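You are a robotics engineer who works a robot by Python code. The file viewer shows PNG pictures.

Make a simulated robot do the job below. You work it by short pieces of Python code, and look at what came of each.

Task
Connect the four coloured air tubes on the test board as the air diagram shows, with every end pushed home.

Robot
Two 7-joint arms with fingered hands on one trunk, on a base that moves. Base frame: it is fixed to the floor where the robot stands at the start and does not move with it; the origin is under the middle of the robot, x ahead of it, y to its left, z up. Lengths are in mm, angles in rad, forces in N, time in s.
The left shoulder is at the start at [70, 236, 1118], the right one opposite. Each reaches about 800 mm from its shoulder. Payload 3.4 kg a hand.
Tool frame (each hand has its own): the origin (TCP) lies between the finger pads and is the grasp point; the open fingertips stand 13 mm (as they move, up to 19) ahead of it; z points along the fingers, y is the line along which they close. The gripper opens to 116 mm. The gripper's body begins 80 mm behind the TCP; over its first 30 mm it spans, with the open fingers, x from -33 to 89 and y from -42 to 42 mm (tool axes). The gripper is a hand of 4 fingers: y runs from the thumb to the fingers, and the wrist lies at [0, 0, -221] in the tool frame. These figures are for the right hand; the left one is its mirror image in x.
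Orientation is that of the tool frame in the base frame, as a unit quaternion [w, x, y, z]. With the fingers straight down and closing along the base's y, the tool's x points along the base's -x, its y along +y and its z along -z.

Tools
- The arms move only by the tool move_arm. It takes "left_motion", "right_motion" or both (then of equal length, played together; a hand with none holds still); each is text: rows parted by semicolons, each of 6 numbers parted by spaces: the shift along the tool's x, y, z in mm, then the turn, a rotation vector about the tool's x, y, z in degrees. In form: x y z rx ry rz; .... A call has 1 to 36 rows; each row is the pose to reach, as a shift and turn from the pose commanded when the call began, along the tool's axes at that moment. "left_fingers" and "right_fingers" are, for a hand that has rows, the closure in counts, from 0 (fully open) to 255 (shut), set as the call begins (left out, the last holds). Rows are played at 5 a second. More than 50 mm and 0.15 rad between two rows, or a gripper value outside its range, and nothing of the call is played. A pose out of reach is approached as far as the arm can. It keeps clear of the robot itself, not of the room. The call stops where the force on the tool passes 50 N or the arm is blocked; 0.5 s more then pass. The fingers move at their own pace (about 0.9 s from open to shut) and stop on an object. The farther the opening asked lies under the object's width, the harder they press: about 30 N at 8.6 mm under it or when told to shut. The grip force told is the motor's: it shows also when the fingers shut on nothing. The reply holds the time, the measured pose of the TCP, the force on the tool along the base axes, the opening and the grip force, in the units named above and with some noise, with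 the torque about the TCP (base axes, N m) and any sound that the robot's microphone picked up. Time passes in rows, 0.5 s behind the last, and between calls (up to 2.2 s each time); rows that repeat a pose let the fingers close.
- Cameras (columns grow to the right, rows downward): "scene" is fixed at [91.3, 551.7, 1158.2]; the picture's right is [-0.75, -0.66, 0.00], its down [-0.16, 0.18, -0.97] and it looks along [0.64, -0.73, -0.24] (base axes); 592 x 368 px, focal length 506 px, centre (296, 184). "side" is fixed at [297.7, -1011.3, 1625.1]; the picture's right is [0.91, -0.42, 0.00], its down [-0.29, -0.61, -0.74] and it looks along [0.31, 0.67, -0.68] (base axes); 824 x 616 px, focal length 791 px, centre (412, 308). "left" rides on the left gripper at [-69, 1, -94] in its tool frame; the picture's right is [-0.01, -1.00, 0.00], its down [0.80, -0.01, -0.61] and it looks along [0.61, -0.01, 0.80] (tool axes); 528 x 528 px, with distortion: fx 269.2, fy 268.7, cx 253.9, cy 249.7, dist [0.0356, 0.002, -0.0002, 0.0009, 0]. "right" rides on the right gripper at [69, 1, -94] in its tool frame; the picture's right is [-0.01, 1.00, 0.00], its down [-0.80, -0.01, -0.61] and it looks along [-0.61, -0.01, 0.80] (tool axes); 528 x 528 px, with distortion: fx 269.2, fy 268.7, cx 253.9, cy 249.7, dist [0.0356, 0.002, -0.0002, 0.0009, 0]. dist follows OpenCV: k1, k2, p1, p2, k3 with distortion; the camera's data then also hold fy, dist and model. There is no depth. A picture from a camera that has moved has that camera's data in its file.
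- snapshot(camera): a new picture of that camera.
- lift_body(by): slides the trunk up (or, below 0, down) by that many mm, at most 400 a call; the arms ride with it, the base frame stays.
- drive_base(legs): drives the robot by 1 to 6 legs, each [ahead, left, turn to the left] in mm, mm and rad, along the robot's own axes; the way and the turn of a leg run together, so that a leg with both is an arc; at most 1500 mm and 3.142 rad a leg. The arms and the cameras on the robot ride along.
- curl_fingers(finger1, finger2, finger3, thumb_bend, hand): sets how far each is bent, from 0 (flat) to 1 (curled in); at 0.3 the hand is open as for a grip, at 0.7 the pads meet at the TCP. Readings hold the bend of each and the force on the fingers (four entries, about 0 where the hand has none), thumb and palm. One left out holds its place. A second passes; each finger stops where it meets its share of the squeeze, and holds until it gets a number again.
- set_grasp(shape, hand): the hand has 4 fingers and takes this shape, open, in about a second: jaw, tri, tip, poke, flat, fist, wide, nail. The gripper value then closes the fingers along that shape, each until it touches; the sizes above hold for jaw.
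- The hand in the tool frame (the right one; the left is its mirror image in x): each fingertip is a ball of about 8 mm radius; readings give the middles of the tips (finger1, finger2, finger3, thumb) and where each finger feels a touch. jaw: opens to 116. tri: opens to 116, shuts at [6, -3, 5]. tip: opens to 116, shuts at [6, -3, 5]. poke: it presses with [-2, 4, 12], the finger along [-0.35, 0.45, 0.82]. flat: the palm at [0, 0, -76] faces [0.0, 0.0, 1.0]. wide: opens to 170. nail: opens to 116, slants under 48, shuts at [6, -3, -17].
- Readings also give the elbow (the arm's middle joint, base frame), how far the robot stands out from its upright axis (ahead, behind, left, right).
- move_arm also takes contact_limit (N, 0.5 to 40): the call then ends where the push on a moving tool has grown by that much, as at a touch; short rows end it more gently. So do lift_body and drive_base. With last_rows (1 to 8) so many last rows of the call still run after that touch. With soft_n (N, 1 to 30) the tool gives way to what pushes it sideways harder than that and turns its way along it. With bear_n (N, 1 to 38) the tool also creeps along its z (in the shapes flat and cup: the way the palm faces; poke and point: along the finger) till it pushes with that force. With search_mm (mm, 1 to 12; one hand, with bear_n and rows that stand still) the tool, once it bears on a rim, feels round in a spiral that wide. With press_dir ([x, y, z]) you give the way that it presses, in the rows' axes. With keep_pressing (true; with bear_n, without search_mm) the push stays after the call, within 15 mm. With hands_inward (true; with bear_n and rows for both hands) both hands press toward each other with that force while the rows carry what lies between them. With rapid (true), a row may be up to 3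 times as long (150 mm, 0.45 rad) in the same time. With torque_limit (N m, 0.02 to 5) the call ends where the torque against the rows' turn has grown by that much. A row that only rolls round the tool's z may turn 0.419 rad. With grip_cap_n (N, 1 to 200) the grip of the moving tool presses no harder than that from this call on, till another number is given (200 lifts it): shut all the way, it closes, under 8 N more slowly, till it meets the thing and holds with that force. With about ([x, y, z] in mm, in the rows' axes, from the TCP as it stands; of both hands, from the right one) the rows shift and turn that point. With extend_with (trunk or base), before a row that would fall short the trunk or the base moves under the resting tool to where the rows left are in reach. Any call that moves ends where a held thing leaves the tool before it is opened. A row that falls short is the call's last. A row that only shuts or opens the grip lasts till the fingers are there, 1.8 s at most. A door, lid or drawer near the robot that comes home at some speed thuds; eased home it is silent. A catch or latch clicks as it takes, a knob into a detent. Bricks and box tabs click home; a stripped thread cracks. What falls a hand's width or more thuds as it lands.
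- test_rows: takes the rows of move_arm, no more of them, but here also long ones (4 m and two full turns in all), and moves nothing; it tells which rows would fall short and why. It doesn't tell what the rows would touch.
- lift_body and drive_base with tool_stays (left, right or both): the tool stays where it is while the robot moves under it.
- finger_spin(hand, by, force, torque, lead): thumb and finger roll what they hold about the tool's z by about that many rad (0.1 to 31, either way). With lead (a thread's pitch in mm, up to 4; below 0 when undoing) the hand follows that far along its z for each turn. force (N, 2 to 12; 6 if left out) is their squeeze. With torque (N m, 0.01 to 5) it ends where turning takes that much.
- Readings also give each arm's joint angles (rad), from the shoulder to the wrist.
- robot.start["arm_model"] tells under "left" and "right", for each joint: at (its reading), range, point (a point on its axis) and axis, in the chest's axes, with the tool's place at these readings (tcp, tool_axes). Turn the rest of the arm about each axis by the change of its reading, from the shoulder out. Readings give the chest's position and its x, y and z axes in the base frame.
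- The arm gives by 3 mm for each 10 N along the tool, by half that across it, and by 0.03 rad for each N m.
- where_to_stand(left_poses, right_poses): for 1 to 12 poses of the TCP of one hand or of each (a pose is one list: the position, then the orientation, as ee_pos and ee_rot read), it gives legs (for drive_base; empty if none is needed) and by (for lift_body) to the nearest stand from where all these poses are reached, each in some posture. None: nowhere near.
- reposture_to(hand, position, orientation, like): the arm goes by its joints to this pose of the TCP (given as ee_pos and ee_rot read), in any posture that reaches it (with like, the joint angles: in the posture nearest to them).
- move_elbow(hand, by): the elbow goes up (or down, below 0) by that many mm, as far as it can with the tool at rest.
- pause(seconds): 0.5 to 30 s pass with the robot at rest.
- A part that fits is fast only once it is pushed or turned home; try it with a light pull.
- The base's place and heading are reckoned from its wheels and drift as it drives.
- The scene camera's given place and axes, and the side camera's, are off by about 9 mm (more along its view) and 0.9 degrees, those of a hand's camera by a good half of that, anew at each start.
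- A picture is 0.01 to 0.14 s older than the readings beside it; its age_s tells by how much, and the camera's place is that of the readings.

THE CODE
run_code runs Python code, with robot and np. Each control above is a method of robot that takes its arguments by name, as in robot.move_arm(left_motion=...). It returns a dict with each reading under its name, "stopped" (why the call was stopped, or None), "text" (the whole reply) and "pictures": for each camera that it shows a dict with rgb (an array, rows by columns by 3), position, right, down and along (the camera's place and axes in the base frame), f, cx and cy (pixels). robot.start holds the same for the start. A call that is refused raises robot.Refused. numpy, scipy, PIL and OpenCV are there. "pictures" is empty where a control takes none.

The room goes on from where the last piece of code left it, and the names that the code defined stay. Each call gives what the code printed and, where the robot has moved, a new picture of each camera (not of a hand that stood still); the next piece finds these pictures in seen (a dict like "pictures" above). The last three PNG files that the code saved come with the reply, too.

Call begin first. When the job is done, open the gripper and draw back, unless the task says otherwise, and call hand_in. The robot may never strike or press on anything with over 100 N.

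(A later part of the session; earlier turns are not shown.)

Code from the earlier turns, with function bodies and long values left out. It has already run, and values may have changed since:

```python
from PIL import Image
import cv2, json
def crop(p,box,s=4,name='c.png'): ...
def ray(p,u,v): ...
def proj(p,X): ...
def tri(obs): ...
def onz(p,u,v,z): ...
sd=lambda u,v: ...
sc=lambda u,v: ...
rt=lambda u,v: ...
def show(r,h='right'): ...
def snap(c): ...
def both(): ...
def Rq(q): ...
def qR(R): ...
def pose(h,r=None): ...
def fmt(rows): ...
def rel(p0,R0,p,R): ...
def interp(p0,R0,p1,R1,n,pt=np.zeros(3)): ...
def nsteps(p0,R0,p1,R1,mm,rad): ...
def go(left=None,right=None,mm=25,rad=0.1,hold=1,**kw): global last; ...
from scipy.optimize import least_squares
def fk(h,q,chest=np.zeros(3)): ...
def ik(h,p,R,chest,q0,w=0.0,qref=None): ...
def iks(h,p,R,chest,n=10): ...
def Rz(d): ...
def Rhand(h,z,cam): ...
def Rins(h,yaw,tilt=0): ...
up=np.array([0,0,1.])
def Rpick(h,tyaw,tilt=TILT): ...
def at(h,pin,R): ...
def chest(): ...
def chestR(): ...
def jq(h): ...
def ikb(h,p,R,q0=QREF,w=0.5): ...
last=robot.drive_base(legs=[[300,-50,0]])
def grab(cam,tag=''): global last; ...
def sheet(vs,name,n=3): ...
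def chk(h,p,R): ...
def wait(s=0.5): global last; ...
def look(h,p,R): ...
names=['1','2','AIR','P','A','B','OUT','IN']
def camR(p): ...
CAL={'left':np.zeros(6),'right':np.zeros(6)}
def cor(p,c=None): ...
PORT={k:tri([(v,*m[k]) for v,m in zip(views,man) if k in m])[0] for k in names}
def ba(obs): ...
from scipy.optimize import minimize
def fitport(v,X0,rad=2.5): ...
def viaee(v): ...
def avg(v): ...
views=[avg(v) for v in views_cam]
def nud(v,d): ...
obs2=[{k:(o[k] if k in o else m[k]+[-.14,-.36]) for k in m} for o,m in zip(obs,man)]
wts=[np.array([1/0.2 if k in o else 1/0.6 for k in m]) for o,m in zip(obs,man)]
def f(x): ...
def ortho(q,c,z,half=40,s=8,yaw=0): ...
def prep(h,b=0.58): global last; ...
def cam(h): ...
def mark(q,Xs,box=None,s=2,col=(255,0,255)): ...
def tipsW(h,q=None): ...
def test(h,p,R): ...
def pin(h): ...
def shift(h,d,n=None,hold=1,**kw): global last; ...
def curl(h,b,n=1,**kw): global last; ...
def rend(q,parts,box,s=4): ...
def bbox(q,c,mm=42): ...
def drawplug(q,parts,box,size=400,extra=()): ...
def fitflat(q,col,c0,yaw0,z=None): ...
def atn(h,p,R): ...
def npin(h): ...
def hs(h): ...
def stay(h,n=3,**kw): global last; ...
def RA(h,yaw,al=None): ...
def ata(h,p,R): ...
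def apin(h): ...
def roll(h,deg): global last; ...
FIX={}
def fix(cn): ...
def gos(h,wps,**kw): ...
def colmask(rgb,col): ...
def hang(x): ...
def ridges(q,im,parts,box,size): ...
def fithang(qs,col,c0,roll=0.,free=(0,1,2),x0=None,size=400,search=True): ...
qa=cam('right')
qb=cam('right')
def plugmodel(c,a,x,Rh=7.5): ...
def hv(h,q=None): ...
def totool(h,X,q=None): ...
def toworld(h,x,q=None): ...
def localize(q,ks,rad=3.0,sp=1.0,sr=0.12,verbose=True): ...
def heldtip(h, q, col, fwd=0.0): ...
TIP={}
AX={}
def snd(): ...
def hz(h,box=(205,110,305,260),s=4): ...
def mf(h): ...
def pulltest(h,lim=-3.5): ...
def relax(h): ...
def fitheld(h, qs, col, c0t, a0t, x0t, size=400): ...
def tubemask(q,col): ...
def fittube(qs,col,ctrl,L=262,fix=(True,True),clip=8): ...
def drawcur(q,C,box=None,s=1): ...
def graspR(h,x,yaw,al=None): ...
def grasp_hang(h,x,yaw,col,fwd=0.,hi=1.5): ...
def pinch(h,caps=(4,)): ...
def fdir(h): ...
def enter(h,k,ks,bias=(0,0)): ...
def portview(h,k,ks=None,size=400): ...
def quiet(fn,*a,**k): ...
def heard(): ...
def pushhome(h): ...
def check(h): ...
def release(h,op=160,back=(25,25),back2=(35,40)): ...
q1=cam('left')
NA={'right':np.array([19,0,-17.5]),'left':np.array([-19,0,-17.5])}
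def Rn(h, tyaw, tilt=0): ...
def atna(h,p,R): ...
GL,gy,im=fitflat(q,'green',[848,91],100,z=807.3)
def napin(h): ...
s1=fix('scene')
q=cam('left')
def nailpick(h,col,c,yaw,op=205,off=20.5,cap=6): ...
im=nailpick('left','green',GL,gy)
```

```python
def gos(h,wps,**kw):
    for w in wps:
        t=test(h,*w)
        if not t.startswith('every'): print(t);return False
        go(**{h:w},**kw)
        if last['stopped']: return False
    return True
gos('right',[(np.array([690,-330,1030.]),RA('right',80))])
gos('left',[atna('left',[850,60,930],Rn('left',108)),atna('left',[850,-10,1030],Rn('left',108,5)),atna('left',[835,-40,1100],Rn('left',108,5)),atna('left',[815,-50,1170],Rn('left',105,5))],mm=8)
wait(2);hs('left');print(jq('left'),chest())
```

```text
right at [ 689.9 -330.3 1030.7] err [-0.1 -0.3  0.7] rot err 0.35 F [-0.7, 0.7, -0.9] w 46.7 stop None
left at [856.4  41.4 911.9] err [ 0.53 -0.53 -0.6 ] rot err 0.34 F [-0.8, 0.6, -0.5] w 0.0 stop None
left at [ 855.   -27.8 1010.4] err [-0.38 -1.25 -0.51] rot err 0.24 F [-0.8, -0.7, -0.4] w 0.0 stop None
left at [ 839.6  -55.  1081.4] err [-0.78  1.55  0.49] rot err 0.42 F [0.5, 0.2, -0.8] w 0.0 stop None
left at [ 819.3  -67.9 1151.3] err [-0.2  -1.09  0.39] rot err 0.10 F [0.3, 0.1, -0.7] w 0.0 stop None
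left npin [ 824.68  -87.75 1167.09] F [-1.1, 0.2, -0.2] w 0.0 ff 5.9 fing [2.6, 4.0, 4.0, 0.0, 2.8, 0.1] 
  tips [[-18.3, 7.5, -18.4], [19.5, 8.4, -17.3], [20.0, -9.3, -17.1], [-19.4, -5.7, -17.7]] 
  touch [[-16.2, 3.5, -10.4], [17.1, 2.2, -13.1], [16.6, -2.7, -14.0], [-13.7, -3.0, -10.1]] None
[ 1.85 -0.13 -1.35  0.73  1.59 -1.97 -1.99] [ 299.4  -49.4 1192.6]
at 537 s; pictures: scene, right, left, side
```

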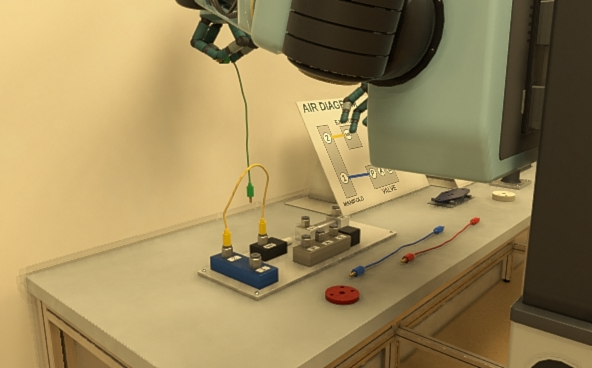

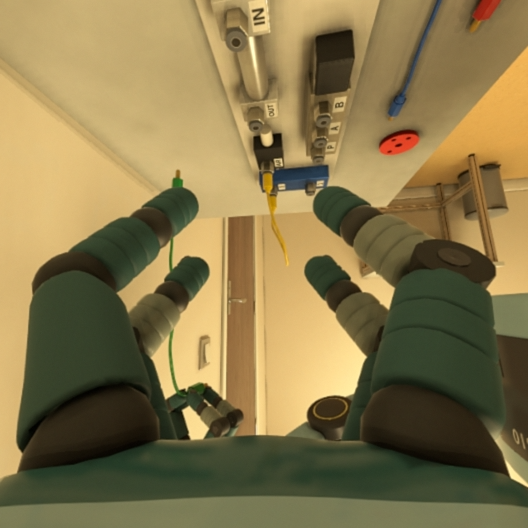

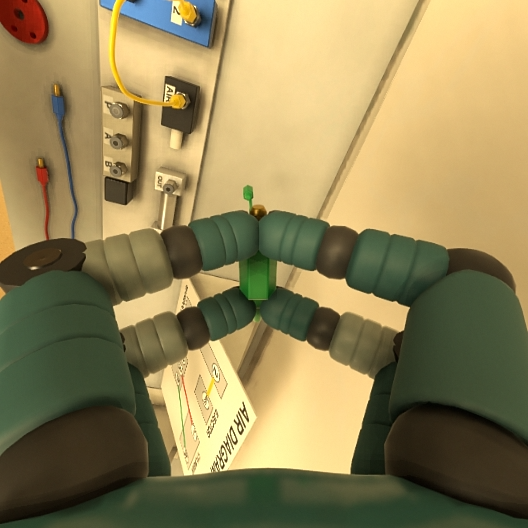

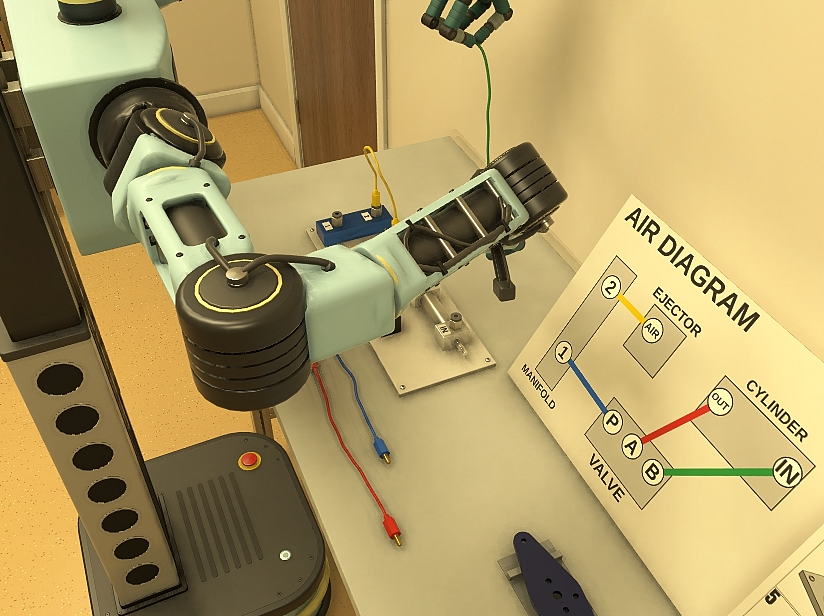

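```python
last=robot.drive_base(legs=[[-50,-135,0]]);print(last['robot x, y, heading'],last['stopped']);wait(3);hs('left')
def reloc(qs,ks,rad=9,apply=True):
    O=[]
    for q in qs:
        for k in ks:
            uv0=proj(q,PORT[k])
            if not(12<uv0[0]<516 and 12<uv0[1]<430): continue
            qq=dict(q);qq['cam']=None;uv,c=fitport(qq,PORT[k],rad)
            if c<0.6:O.append((q,k,uv));print(q['cam'],k,uv-uv0,'%.2f'%c,end='; ')
    c0=np.array([680,-130,0.]);T=lambda x,X:Rz(x[2])@(X-c0)+c0+[x[0],x[1],0]
    s=least_squares(lambda x:np.r_[np.concatenate([(proj(q,T(x,PORT[k]))-uv)/.8 for q,k,uv in O]),x[:2]/10,x[2]/.5],np.zeros(3),loss='cauchy')
    print('\nboard shift',s.x,'res',np.abs(s.fun).max())
    if apply:
        for k in PORT: PORT[k]=T(s.x,PORT[k])
        for cn in FIX:
            F=FIX[cn];F['position']=T(s.x,F['position'])
            for a in ('right','down','along'):F[a]=Rz(s.x[2])@F[a]
gos('right',[ata('right',[690,-340,960],RA('right',75))])
qr=cam('right');ql=cam('left');reloc([qr,ql],['P','A','B','OUT','IN'],rad=6,apply=False)
Image.fromarray(np.hstack([mark(q,[PORT[k] for k in names],s=1) for q in (qr,ql)])).save('a.png')
```

```text
[250.1, -181.4, 0.004] None
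left npin [ 776.22 -221.08 1166.23] F [0.3, -1.1, -0.4] w 0.0 ff 6.0 fing [2.7, 4.0, 3.9, 0.0, 2.7, 0.0] 
  tips [[-18.3, 7.5, -18.4], [19.5, 8.4, -17.3], [20.0, -9.3, -17.1], [-19.4, -5.7, -17.7]] 
  touch [[-16.1, 2.7, -10.1], [16.6, 3.5, -13.6], [17.0, -3.0, -14.0], [-13.8, -3.1, -9.7]] None
right at [ 693.2 -330.1  976.4] err [ 0.18 -1.36  0.74] rot err 0.25 F [0.5, -0.1, -0.2] w 46.7 stop None
right A [-0.64 -2.52] 0.25; right B [-0.45 -2.9 ] 0.09; right OUT [-1.22 -2.78] 0.07; right IN [-1.58 -3.64] 0.03; left A [-1.2   0.07] 0.05; left B [-0.95  0.  ] 0.08; left OUT [-0.59  0.07] 0.05; left IN [-0.49  0.06] 0.04; 
board shift [-0.22 -0.36 -0.01] res 4.0407507546332155
at 548 s; pictures: scene, right, left, side, a.png
```

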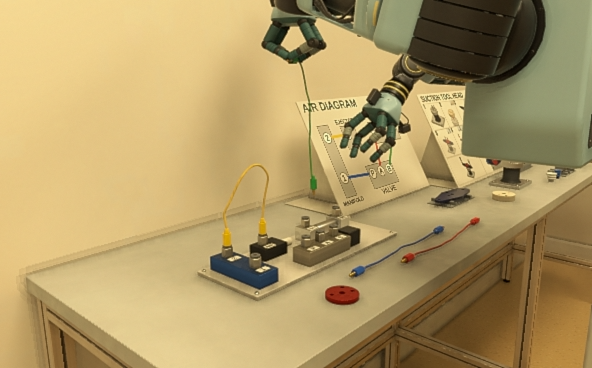

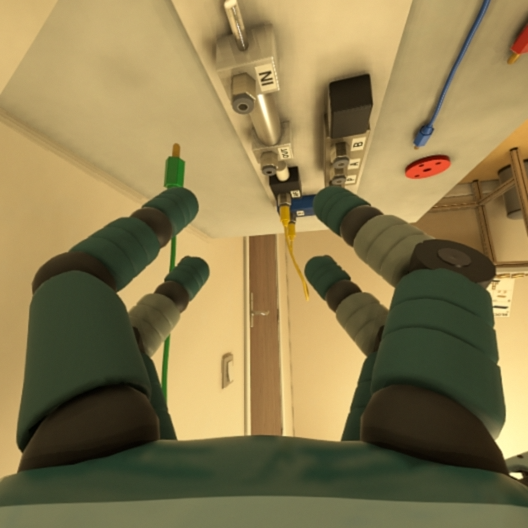

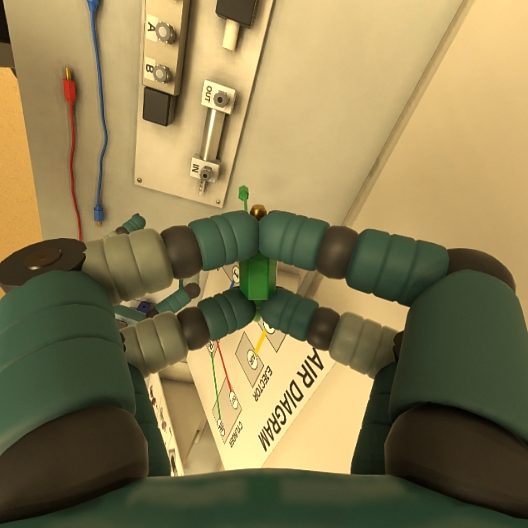

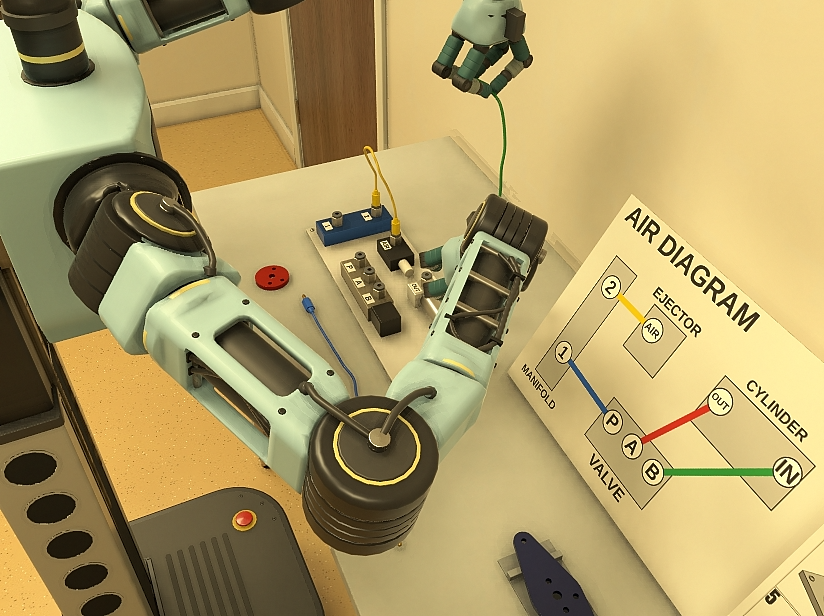

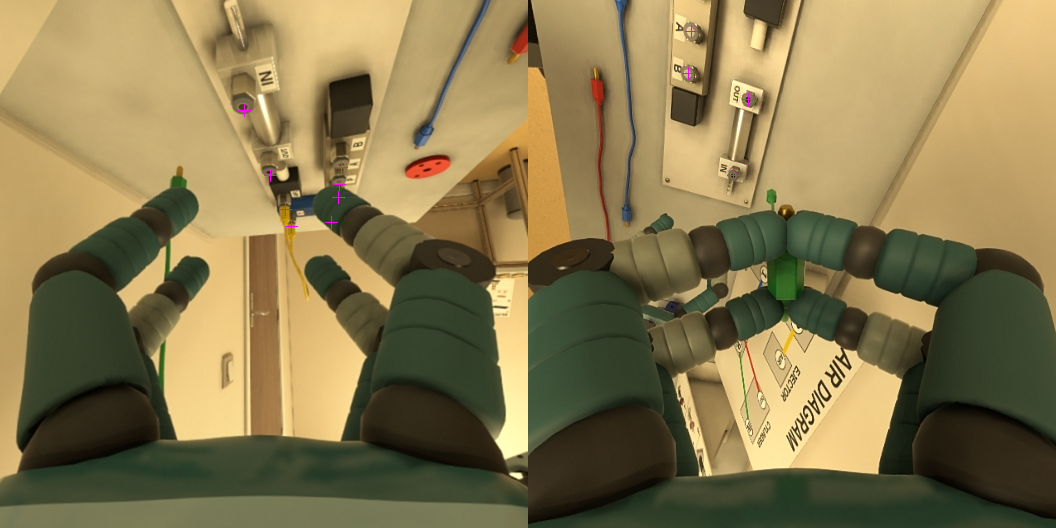

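```python
zt0={k:PORT[k][2]-2.1 for k in names}
extra=[]
for q,ks in ((qr,['B','OUT','IN']),(q1 if q1['cam']=='zz' else qa,['AIR','2','1']),(qb,['AIR','2','1'])):
    o={}
    for k in ks:
        qq=dict(q);qq['cam']=None;uv,c_=fitport(qq,PORT[k],7)
        if c_<.5:o[k]=uv
    raw=viaee(q);extra.append((raw,o));print(list(o))
VV=views+[e[0] for e in extra];OO=obs2+[e[1] for e in extra];WW=wts+[np.ones(len(e[1]))/.3 for e in extra]
def f(x):
    c={'left':x[:6],'right':x[6:12]};X=x[12:36].reshape(-1,3);D=x[36:].reshape(-1,6);res=[]
    for v,m,d,w in zip(VV,OO,D,WW):
        q=cor(nud(v,d),c[v['cam']]);ks=list(m);res.append(((proj(q,[X[names.index(k)] for k in ks])-np.array([m[k] for k in ks]))*w[:,None]).ravel())
    return np.r_[np.concatenate(res),x[:3]/3,x[6:9]/3,x[3:6]/.4,x[9:12]/.4,(D[:,:3]/.7).ravel(),(D[:,3:]/.1).ravel(),(X[1,2]-852.6)/.4,(X[2,2]-851.4)/.4]
s=least_squares(f,np.r_[CAL['left'],CAL['right'],np.concatenate([PORT[k] for k in names]),np.zeros(6*len(VV))],loss='soft_l1')
print(s.x[:6],s.x[6:12]);print(s.x[12:36].reshape(-1,3));print(s.x[36:].reshape(-1,6)[-3:])
newcal=s.x.copy()
ims=[]
for i in range(3): wait(2);ims.append(mark(cam('right'),[],(140,120,220,220),s=4))
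hs('left');Image.fromarray(np.hstack(ims)).save('a.png')
```

```text
['B', 'OUT', 'IN']
['AIR', '2', '1']
['AIR', '2', '1']
[-1.22  0.79  3.78  0.31 -0.11  0.12] [-1.34 -0.85 -2.67 -0.12  0.11  0.1 ]
[[ 649.26   29.11  852.31]
 [ 719.6    27.88  852.52]
 [ 718.02  -57.46  851.64]
 [ 642.14  -91.21  855.66]
 [ 641.46 -131.24  855.79]
 [ 640.75 -171.26  855.91]
 [ 715.69 -177.7   856.1 ]
 [ 713.84 -277.75  856.09]]
[[-1.43  0.14 -0.03  0.03  0.04  0.04]
 [ 0.45 -0.    0.12 -0.02 -0.04  0.02]
 [ 0.5  -0.01  0.01 -0.01 -0.04  0.02]]
left npin [ 776.22 -221.08 1166.23] F [0.7, -1.0, -0.3] w 0.0 ff 6.0 fing [2.6, 3.9, 4.0, 0.1, 2.7, 0.0] 
  tips [[-18.3, 7.5, -18.4], [19.5, 8.4, -17.3], [20.0, -9.3, -17.1], [-19.4, -5.7, -17.7]] 
  touch [[-16.4, 2.7, -9.6], [16.7, 2.6, -13.6], [16.9, -3.0, -14.7], [-14.9, -3.0, -10.3]] None
at 558 s; pictures: scene, side, a.png
```

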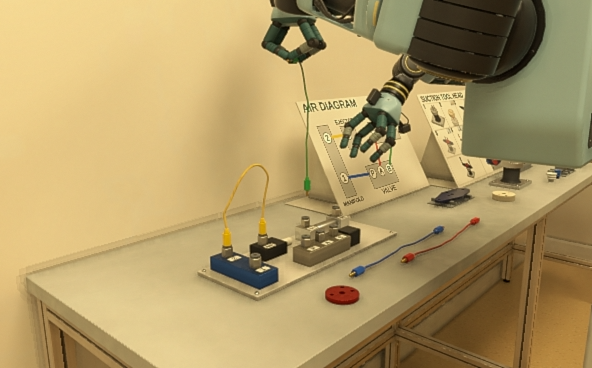

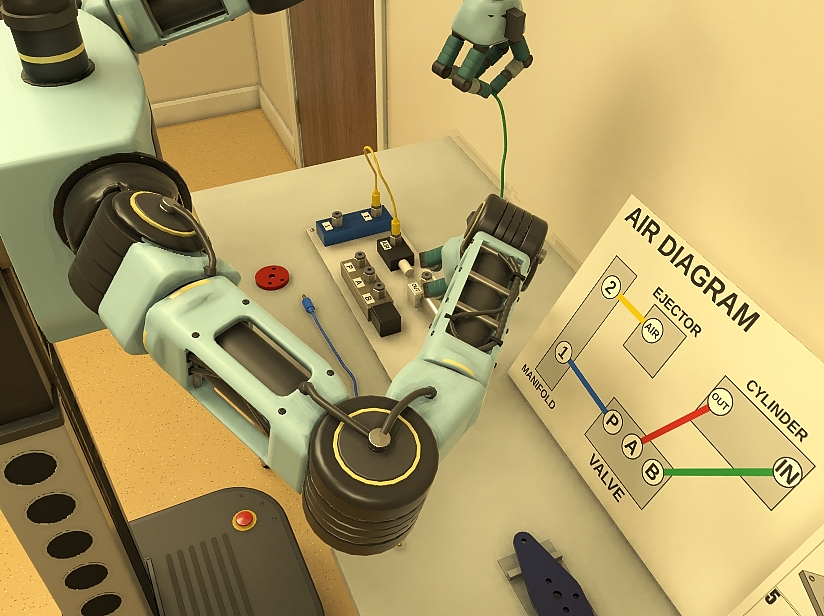

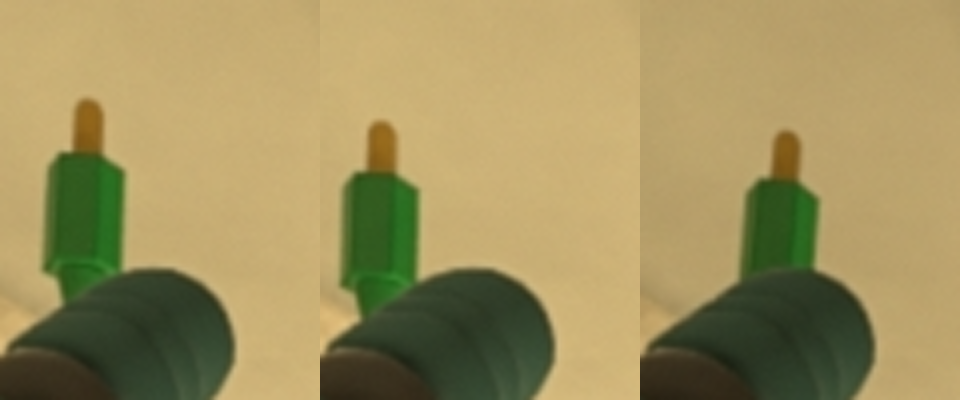

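```python
CAL['left'],CAL['right']=newcal[:6].copy(),newcal[6:12].copy()
for i,k in enumerate(names):PORT[k]=newcal[12+3*i:15+3*i].copy()
gos('right',[ata('right',[680,-350,950],RA('right',65))])
shift('left',[-35,15,10],n=20)
wait(25)
ims=[];Q=[]
for i in range(3): Q.append(cam('right'));ims.append(mark(Q[-1],[],(170,100,300,260),s=3))
hs('left');Image.fromarray(np.hstack(ims)).save('a.png')
```

```text
right at [ 685.7 -336.8  966.5] err [0.77 2.63 0.84] rot err 0.15 F [0.0, -0.3, -0.8] w 46.7 stop None
left pin [ 739.9  -203.91 1153.78] F [-0.2, -0.3, -0.5] M [-0.02, 0.02, -0.04] w 0.0 fing [0.0, 3.6, 3.5, 0.0, 0.1, 0.0] stop None
left npin [ 740.62 -205.68 1175.73] F [0.4, -0.1, -1.1] w 0.0 ff 5.0 fing [0.1, 3.5, 3.5, 0.1, 0.0, 0.0] 
  tips [[-18.6, 5.0, -20.3], [18.8, 7.9, -16.8], [18.6, -7.9, -16.7], [-19.1, -5.0, -19.1]] 
  touch [None, [16.8, 2.2, -12.9], [18.1, -3.1, -14.0], None] None
at 592 s; pictures: scene, right, left, side, a.png
```

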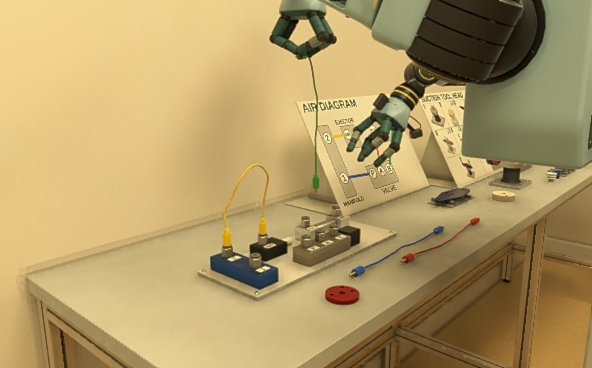

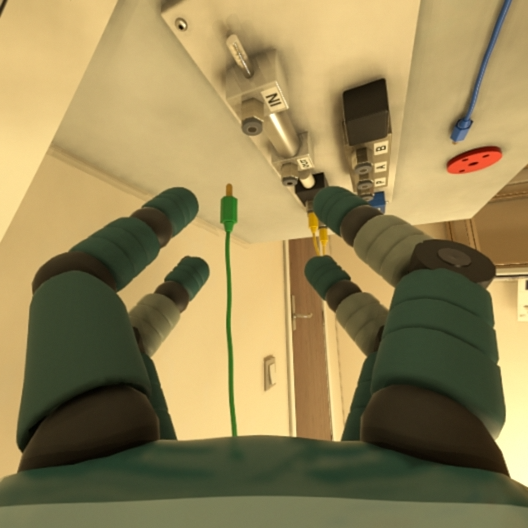

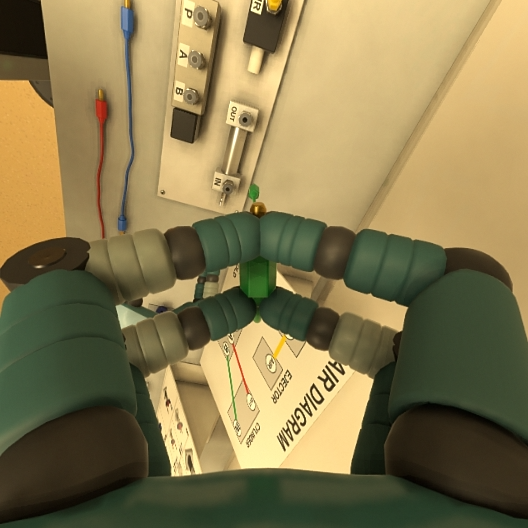

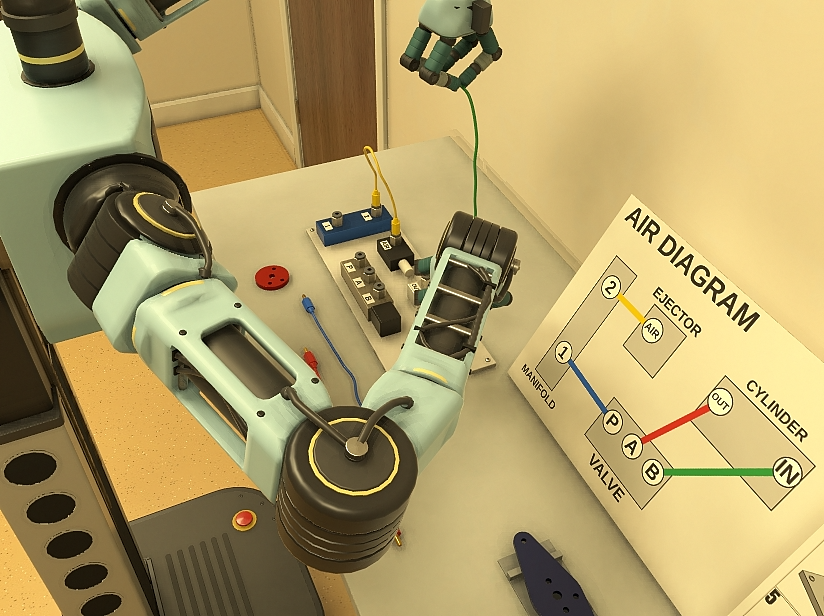

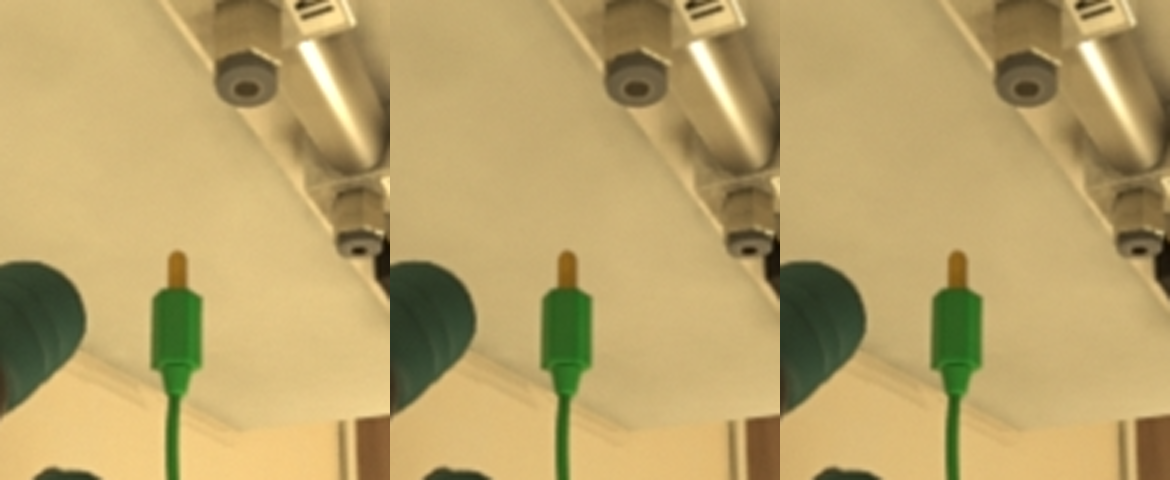

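```python
def survey(h,col,c0,yaws,roll0=0,dist=38,dz=8):
    Q=[]
    for yw in yaws:
        if not quiet(gos,h,[ata(h,np.array(c0)-Rz(yw)@[dist,0,0]+[0,0,dz],RA(h,yw))],mm=18,rad=.12,**{h+'_fingers':150}): print('could not reach',yw);continue
        Q.append(cam(h))
    x,im=fithang(Q,col,c0,roll0,free=(0,1,2),search=True)
    x,im=fithang(Q,col,c0,x0=x,free=(0,1,2,3,4),search=False);print('plug',x,jq(h))
    return x,Q,np.vstack([im,np.hstack([drawplug(q,[],bbox(q,x[:3],22)) for q in Q])])
X,e=tri([(Q[-1],229,210),(fix('scene'),316,183)]);print(X,e)
x,Q2,im=survey('right','green',X,[55,98],roll0=90)
hs('left');Image.fromarray(im).save('a.png')
```

```text
[ 749.45 -252.2   909.01] [0.23 0.23]
plug [ 749.52 -252.28  907.53    4.3     0.56   90.  ] [ 1.04  0.75 -1.1   1.52  1.8  -1.29 -2.68]
left npin [ 740.72 -205.58 1175.73] F [-1.5, 0.9, 0.0] w 0.0 ff 5.4 fing [0.0, 3.5, 3.5, 0.1, 0.1, 0.0] 
  tips [[-18.6, 5.0, -20.3], [18.8, 7.9, -16.8], [18.6, -7.9, -16.7], [-19.1, -5.0, -19.1]] 
  touch [None, [18.1, 3.5, -13.2], [18.0, -3.4, -14.6], None] None
at 597 s; pictures: scene, right, side, a.png
```

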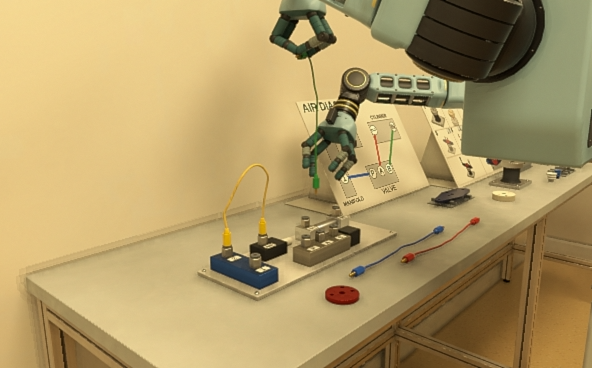

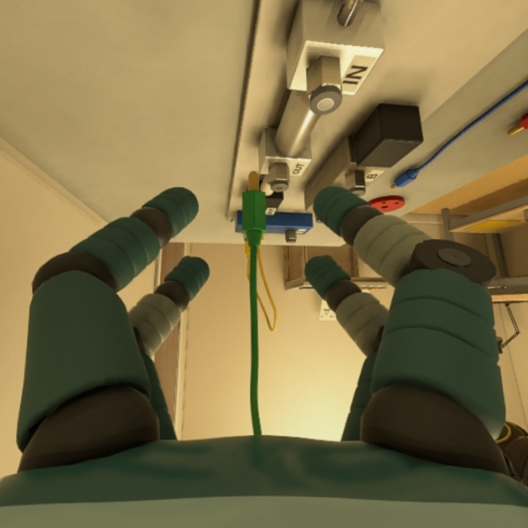

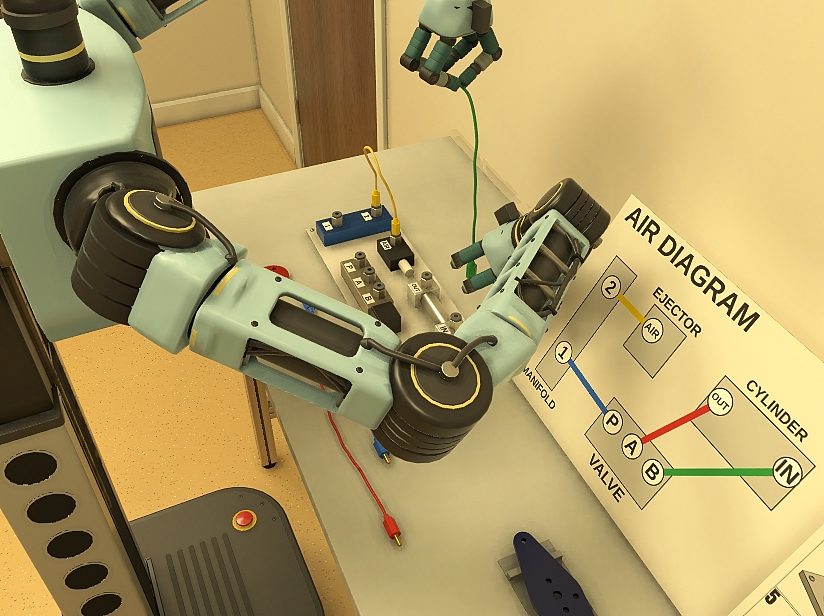

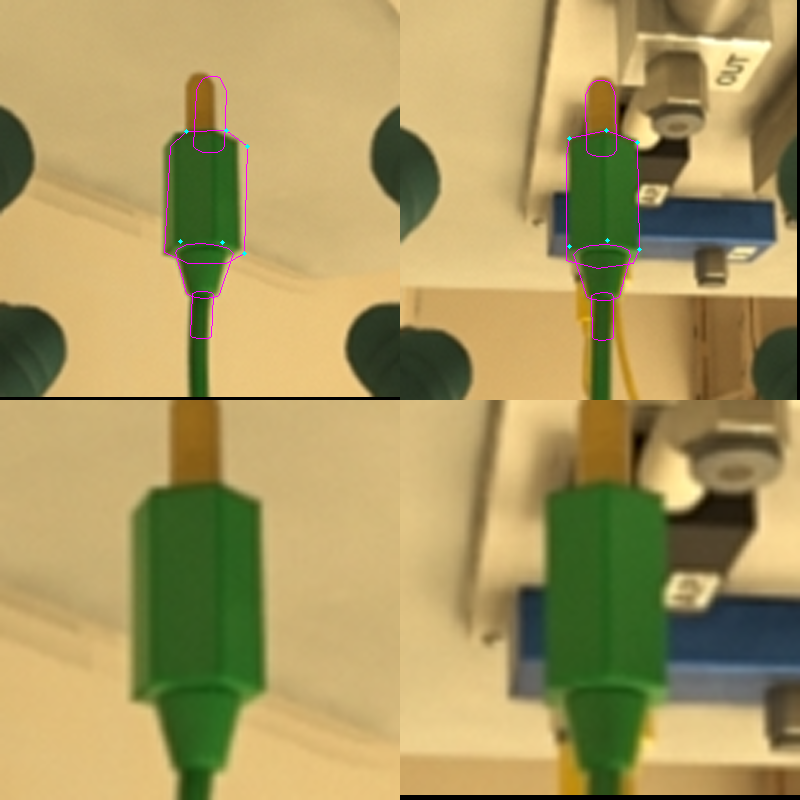

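```python
def colmask(rgb,col):
    f=cv2.GaussianBlur(rgb,(0,0),0.5).astype(float)+1;r,g,b=f[...,0],f[...,1],f[...,2];sg=lambda v:np.clip(v+.5,0,1)
    if col=='yellow': return sg((0.33-b/r)/0.22)*sg((g/r-.55)/.08)*sg((.92-g/r)/.08)
    if col=='red': return sg((0.56-g/r)/0.25)*sg((r-45)/20)
    if col=='green': return sg((g/r-1.08)/0.4)*sg((0.55-b/g)/.08)
    if col=='blue': return sg((b/r-.75)/0.45)*sg((b/g-.85)/.2)
def fithang(qs,col,c0,roll=0.,free=(0,1,2),x0=None,size=400,search=True):
    x0=np.r_[c0,0,0,roll] if x0 is None else np.array(x0,float);free=list(free)
    boxes=[bbox(q,np.array(x0[:3]),38) for q in qs];cr=[q['rgb'][b[1]:b[3],b[0]:b[2]] for q,b in zip(qs,boxes)]
    Ms=[colmask(c,col) for c in cr];Bs=[colmask(c,'yellow') for c in cr]
    def full(y): x=x0.copy();x[free]=y;return x
    def cost(y):
        m=hang(full(y))[0];t=0
        for q,b,M,B in zip(qs,boxes,Ms,Bs):
            A=rend(q,m[:3],b);St=rend(q,m[3:],b)*(1-A)
            t+=((A-M)**2*(1-St*(col=='yellow'))).sum()+(St*(1-2*B)).sum()*.7
        return t
    y=x0[free]
    if search:
        g=(-8,0,8);y=min((y+np.r_[a,b,c,np.zeros(len(free)-3)] for a in g for b in g for c in g),key=cost)
    for k in (4,2,1): y=minimize(cost,y,method='Nelder-Mead',options={'initial_simplex':y+np.vstack([0*y,k*np.eye(len(y))]),'xatol':.05,'fatol':.05}).x
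    x=full(y);m=hang(x)[0]
    return x,np.hstack([ridges(q,drawplug(q,m,b,size),m,b,size) for q,b in zip(qs,boxes)])
x,im=fithang(Q2,'green',None,x0=np.r_[x[:3],0,0,97],free=(0,1,2,3,4),search=False);print(x)
Image.fromarray(im).save('a.png')
```

```text
[ 749.37 -253.8   908.16    1.61    0.4    97.  ]
at 597 s; pictures: a.png
```

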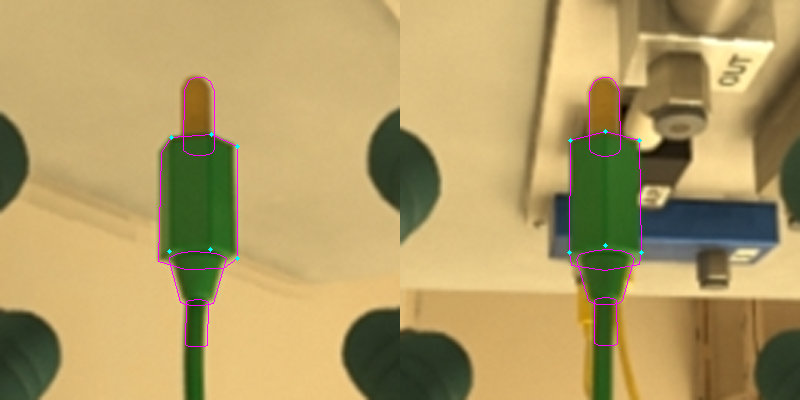

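```python
yawR=94
im=grasp_hang('right',x,yawR,'green',fwd=-1.0,hi=1.0)
def sized(h,col):
    q=cam(h);f_,a_=fdir(h);rv=np.degrees(np.cross(-up,a_))
    y,im=fithang([q],col,None,x0=np.r_[apin(h),rv[:2],np.degrees(np.arctan2(f_[1],f_[0]))],search=False);d=y[:3]-apin(h)
    print('size depth %.1f, along %.1f, side %.1f'%(d@f_,d@a_,d@np.cross(f_,a_)));return hv(h,q)
i0=sized('right','green');quiet(pinch,'right');hs('right');i1=hv('right')
Image.fromarray(np.hstack([i0,i1])).save('a.png')
```

```text
right at [ 752.4 -279.2  927.7] err [ 1.19 -0.55 -0.42] rot err 0.36 F [-1.3, 0.5, 0.2] w 35.3 stop None
right at [ 748.1 -254.5  926.4] err [-1.48  1.1   1.62] rot err 0.46 F [0.3, 0.3, 0.9] w 35.4 stop None
close view correction [-0.28 -0.05  0.99] size depth 4.174571051490291
right pin [ 747.92 -226.71  933.7 ] F [-0.1, -0.8, 0.5] M [0.01, 0.0, -0.01] w 35.4 fing [0.1, 0.0, 0.0, 0.1, 0.0, 0.0] stop None
size depth 4.8, along 2.4, side -0.2
right npin [ 748.87 -241.34  950.29] F [0.7, -0.3, -0.2] w 4.7 ff 3.7 fing [4.5, 0.0, 0.0, 0.1, 4.4, 0.0] 
  tips [[19.6, 11.5, 5.1], [-18.7, 5.5, 4.1], [-19.6, -6.9, 4.7], [18.6, -13.1, 5.9]] 
  touch [[19.3, 5.8, 5.4], None, None, [19.1, -7.2, 5.6]] None
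at 605 s; pictures: scene, right, side, a.png
```

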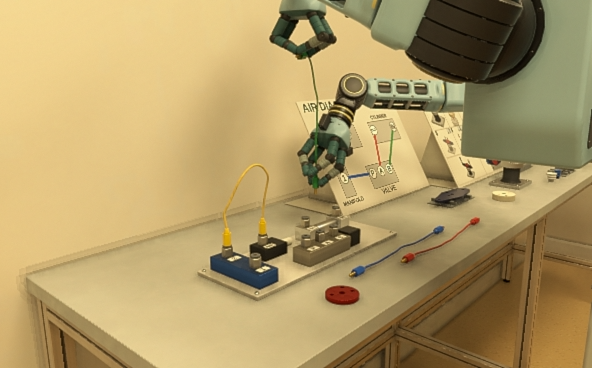

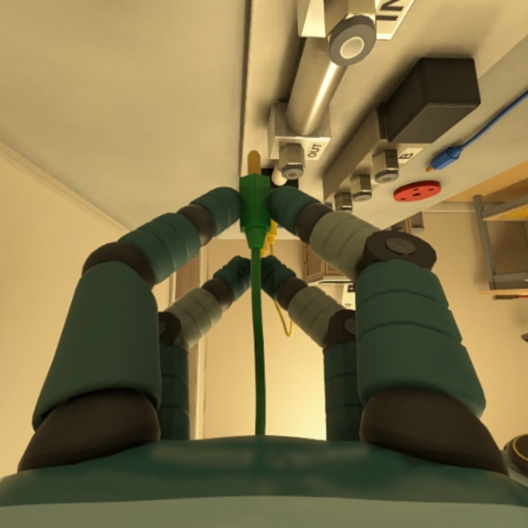

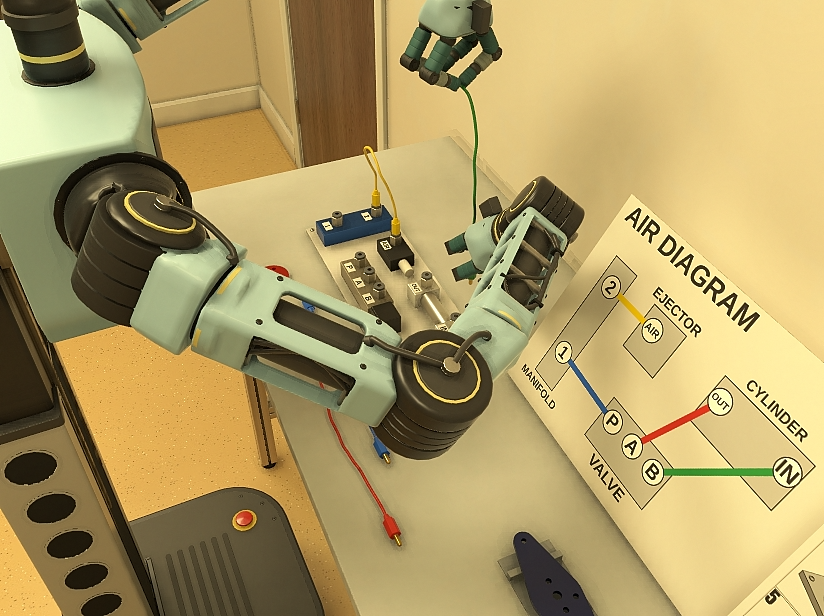

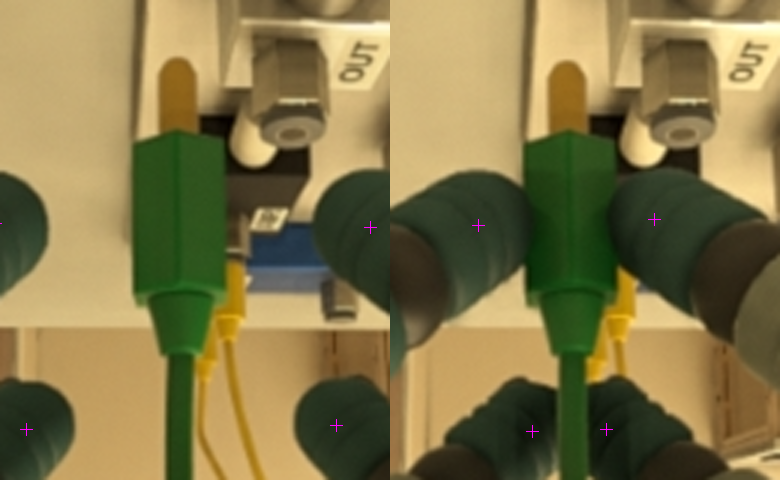

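```python
def firm(h):
    quiet(stay,h,4,**{h+'_fingers':255},grip_cap_n=8);quiet(stay,h,5,**{h+'_fingers':255},grip_cap_n=12);print(h,'grip',last[h+'_finger forces'],last[h+'_fingertips'][0],last[h+'_fingertips'][3],last['stopped'])
    return min(last[h+'_finger forces'][0],last[h+'_finger forces'][4])>6
assert firm('right')
Rr=RA('right',78)
go(right=ata('right',[735,-265,903],Rr),left=(pose('left')[0]+[-20,0,-30],None),mm=8,rad=.05)
q=cam('right');TIP['right'],AX['right'],im0=heldtip('right',q,'green');print(TIP['right'])
go(right=(PORT['IN']+[0,0,10]-Rr@TIP['right'],Rr),left=(pose('left')[0]+[-15,0,-45],None),mm=8);print(last['left_finger forces'],last['right_finger forces'])
im=enter('right','IN',['IN'])
Image.fromarray(np.hstack([cv2.resize(im0,(600,600)),im])).save('a.png')
```

```text
right grip [11.7, 0.0, 0.0, 0.0, 11.9, 0.0] [19.6, 11.5, 5.1] [17.9, -11.8, 3.6] None
left at [ 714.8 -187.7 1130.6] err [-0.4 -1.8  0.7] rot err 0.00 F [1.4, -0.1, 0.5] w 0.0 stop None
right at [ 737.  -253.2  919.4] err [-0.42  0.39  0.74] rot err 0.31 F [0.9, 0.8, -0.5] w 4.6 stop None
held: lateral, up, lean [ 0.04  0.68 -0.42]
[35.36 -0.07 23.82]
left at [ 700.3 -186.4 1086.5] err [0.8 1.3 0.9] rot err 0.11 F [0.1, 0.8, -0.1] w 0.0 stop None
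right at [ 715.9 -266.1  905.5] err [-0.32  0.11 -1.57] rot err 0.15 F [1.1, 0.3, 0.0] w 4.6 stop None
[0.0, 3.6, 3.6, 0.0, 0.0, 0.0] [11.7, 0.0, 0.0, 0.1, 11.7, 0.0]
tip-port (fwd,left,up) [0.19 0.71 8.78] nudge [-0.3   0.3   0.32]
right pin [ 720.31 -249.43  910.46] F [-0.1, -0.2, -0.7] M [0.0, 0.04, -0.02] w 4.6 fing [11.7, 0.0, 0.0, 0.0, 11.8, 0.0] stop None
tip-port (fwd,left,up) [-0.22  0.16  4.54] nudge [-0.6   0.11 -0.  ]
right pin [ 721.86 -249.84  906.16] F [-0.3, 0.0, -0.1] M [0.03, 0.01, 0.01] w 4.6 fing [12.5, 0.0, 0.1, 0.1, 12.2, 0.0] stop stopped in row 8 (right hand): the force on the tool changed by as much as was asked; the commanded pose now lies on the row's line, as far along as the tool got
mean F [-0.3  0.  -0.1]
at 616 s; pictures: scene, right, left, side, a.png
```

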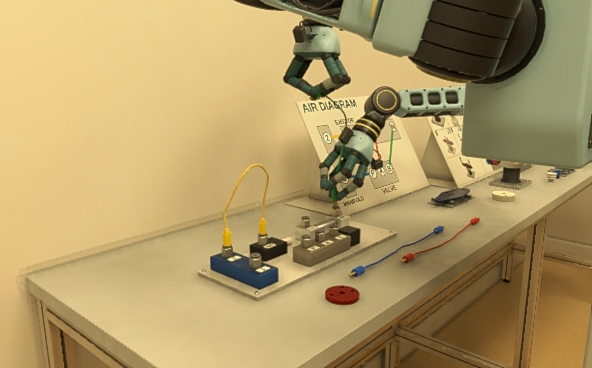

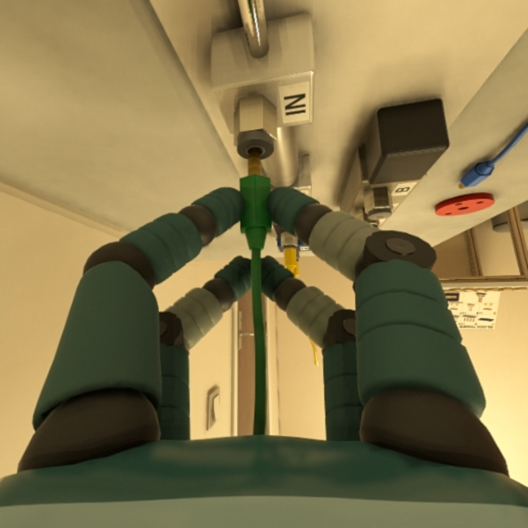

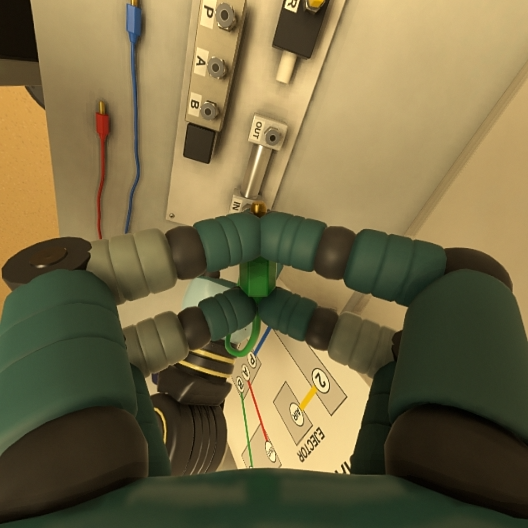

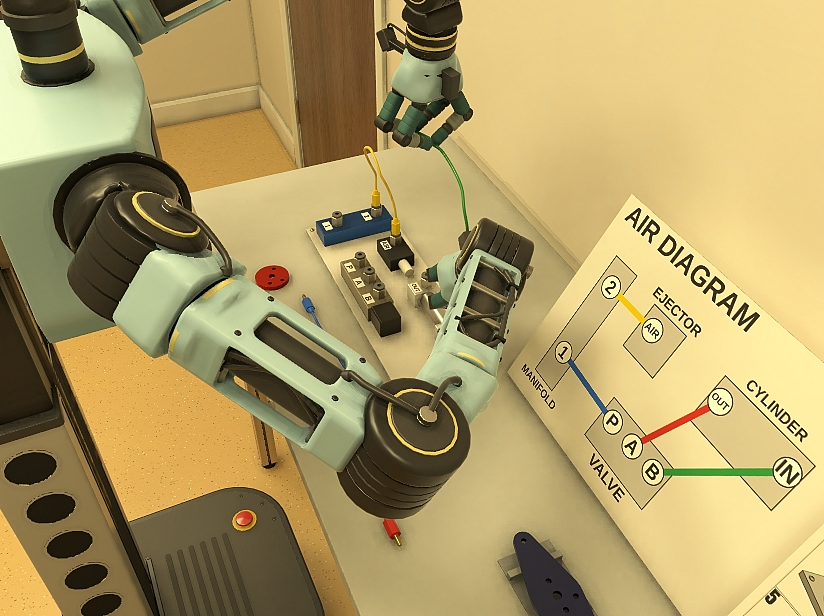

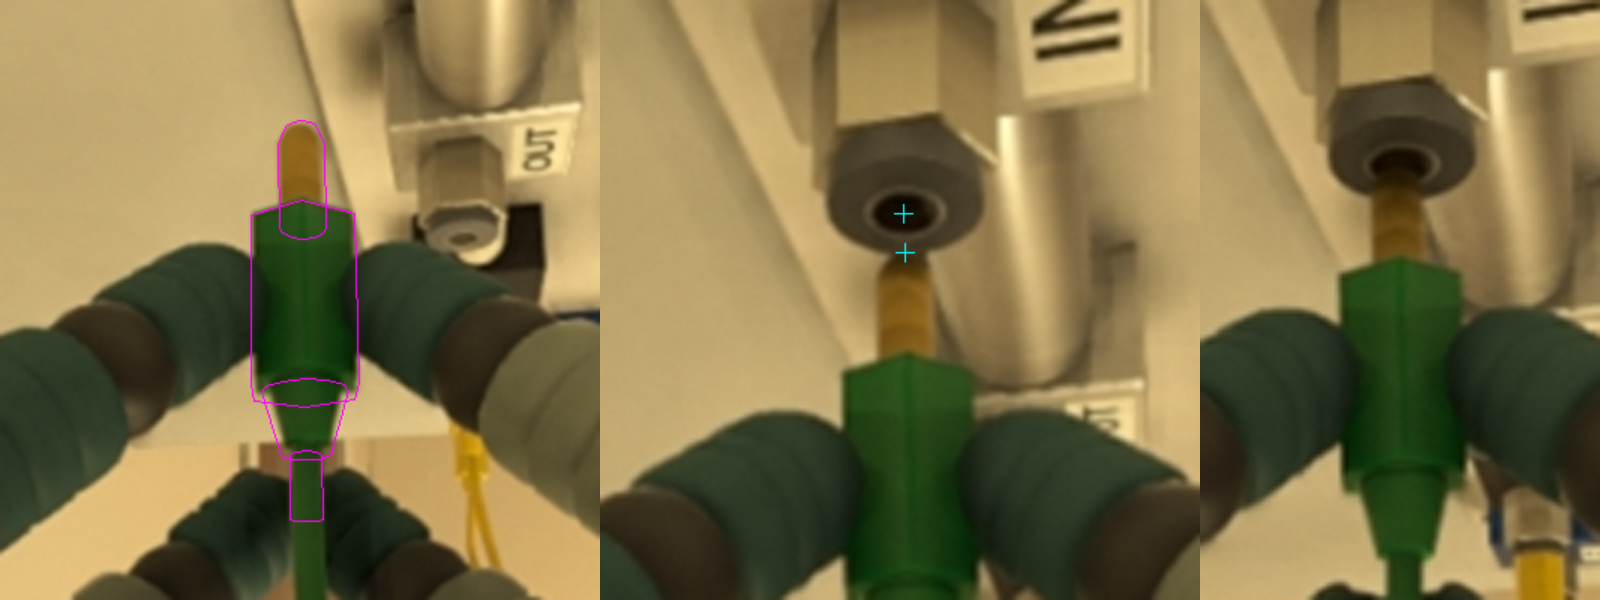

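```python
f_,a_=fdir('right');shift('right',-1.6*f_,n=2)
shift('right',[0,0,-6],n=6,hold=3,contact_limit=3.5);print(mf('right'))
Image.fromarray(hz('right')).save('a.png')
```

```text
right pin [ 720.8  -250.86  906.24] F [-0.3, 0.3, 1.2] M [0.03, 0.01, -0.03] w 4.6 fing [12.2, 0.0, 0.0, 0.0, 12.3, 0.0] stop None
right pin [ 720.4  -251.56  901.54] F [-0.4, 0.0, 0.3] M [-0.03, 0.03, -0.03] w 4.6 fing [12.5, 0.1, 0.0, 0.0, 12.0, 0.0] stop stopped in row 7 (right hand): the force on the tool changed by as much as was asked; the commanded pose now lies on the row's line, as far along as the tool got
[-0.4  0.   0.3]
at 620 s; pictures: scene, right, side, a.png
```

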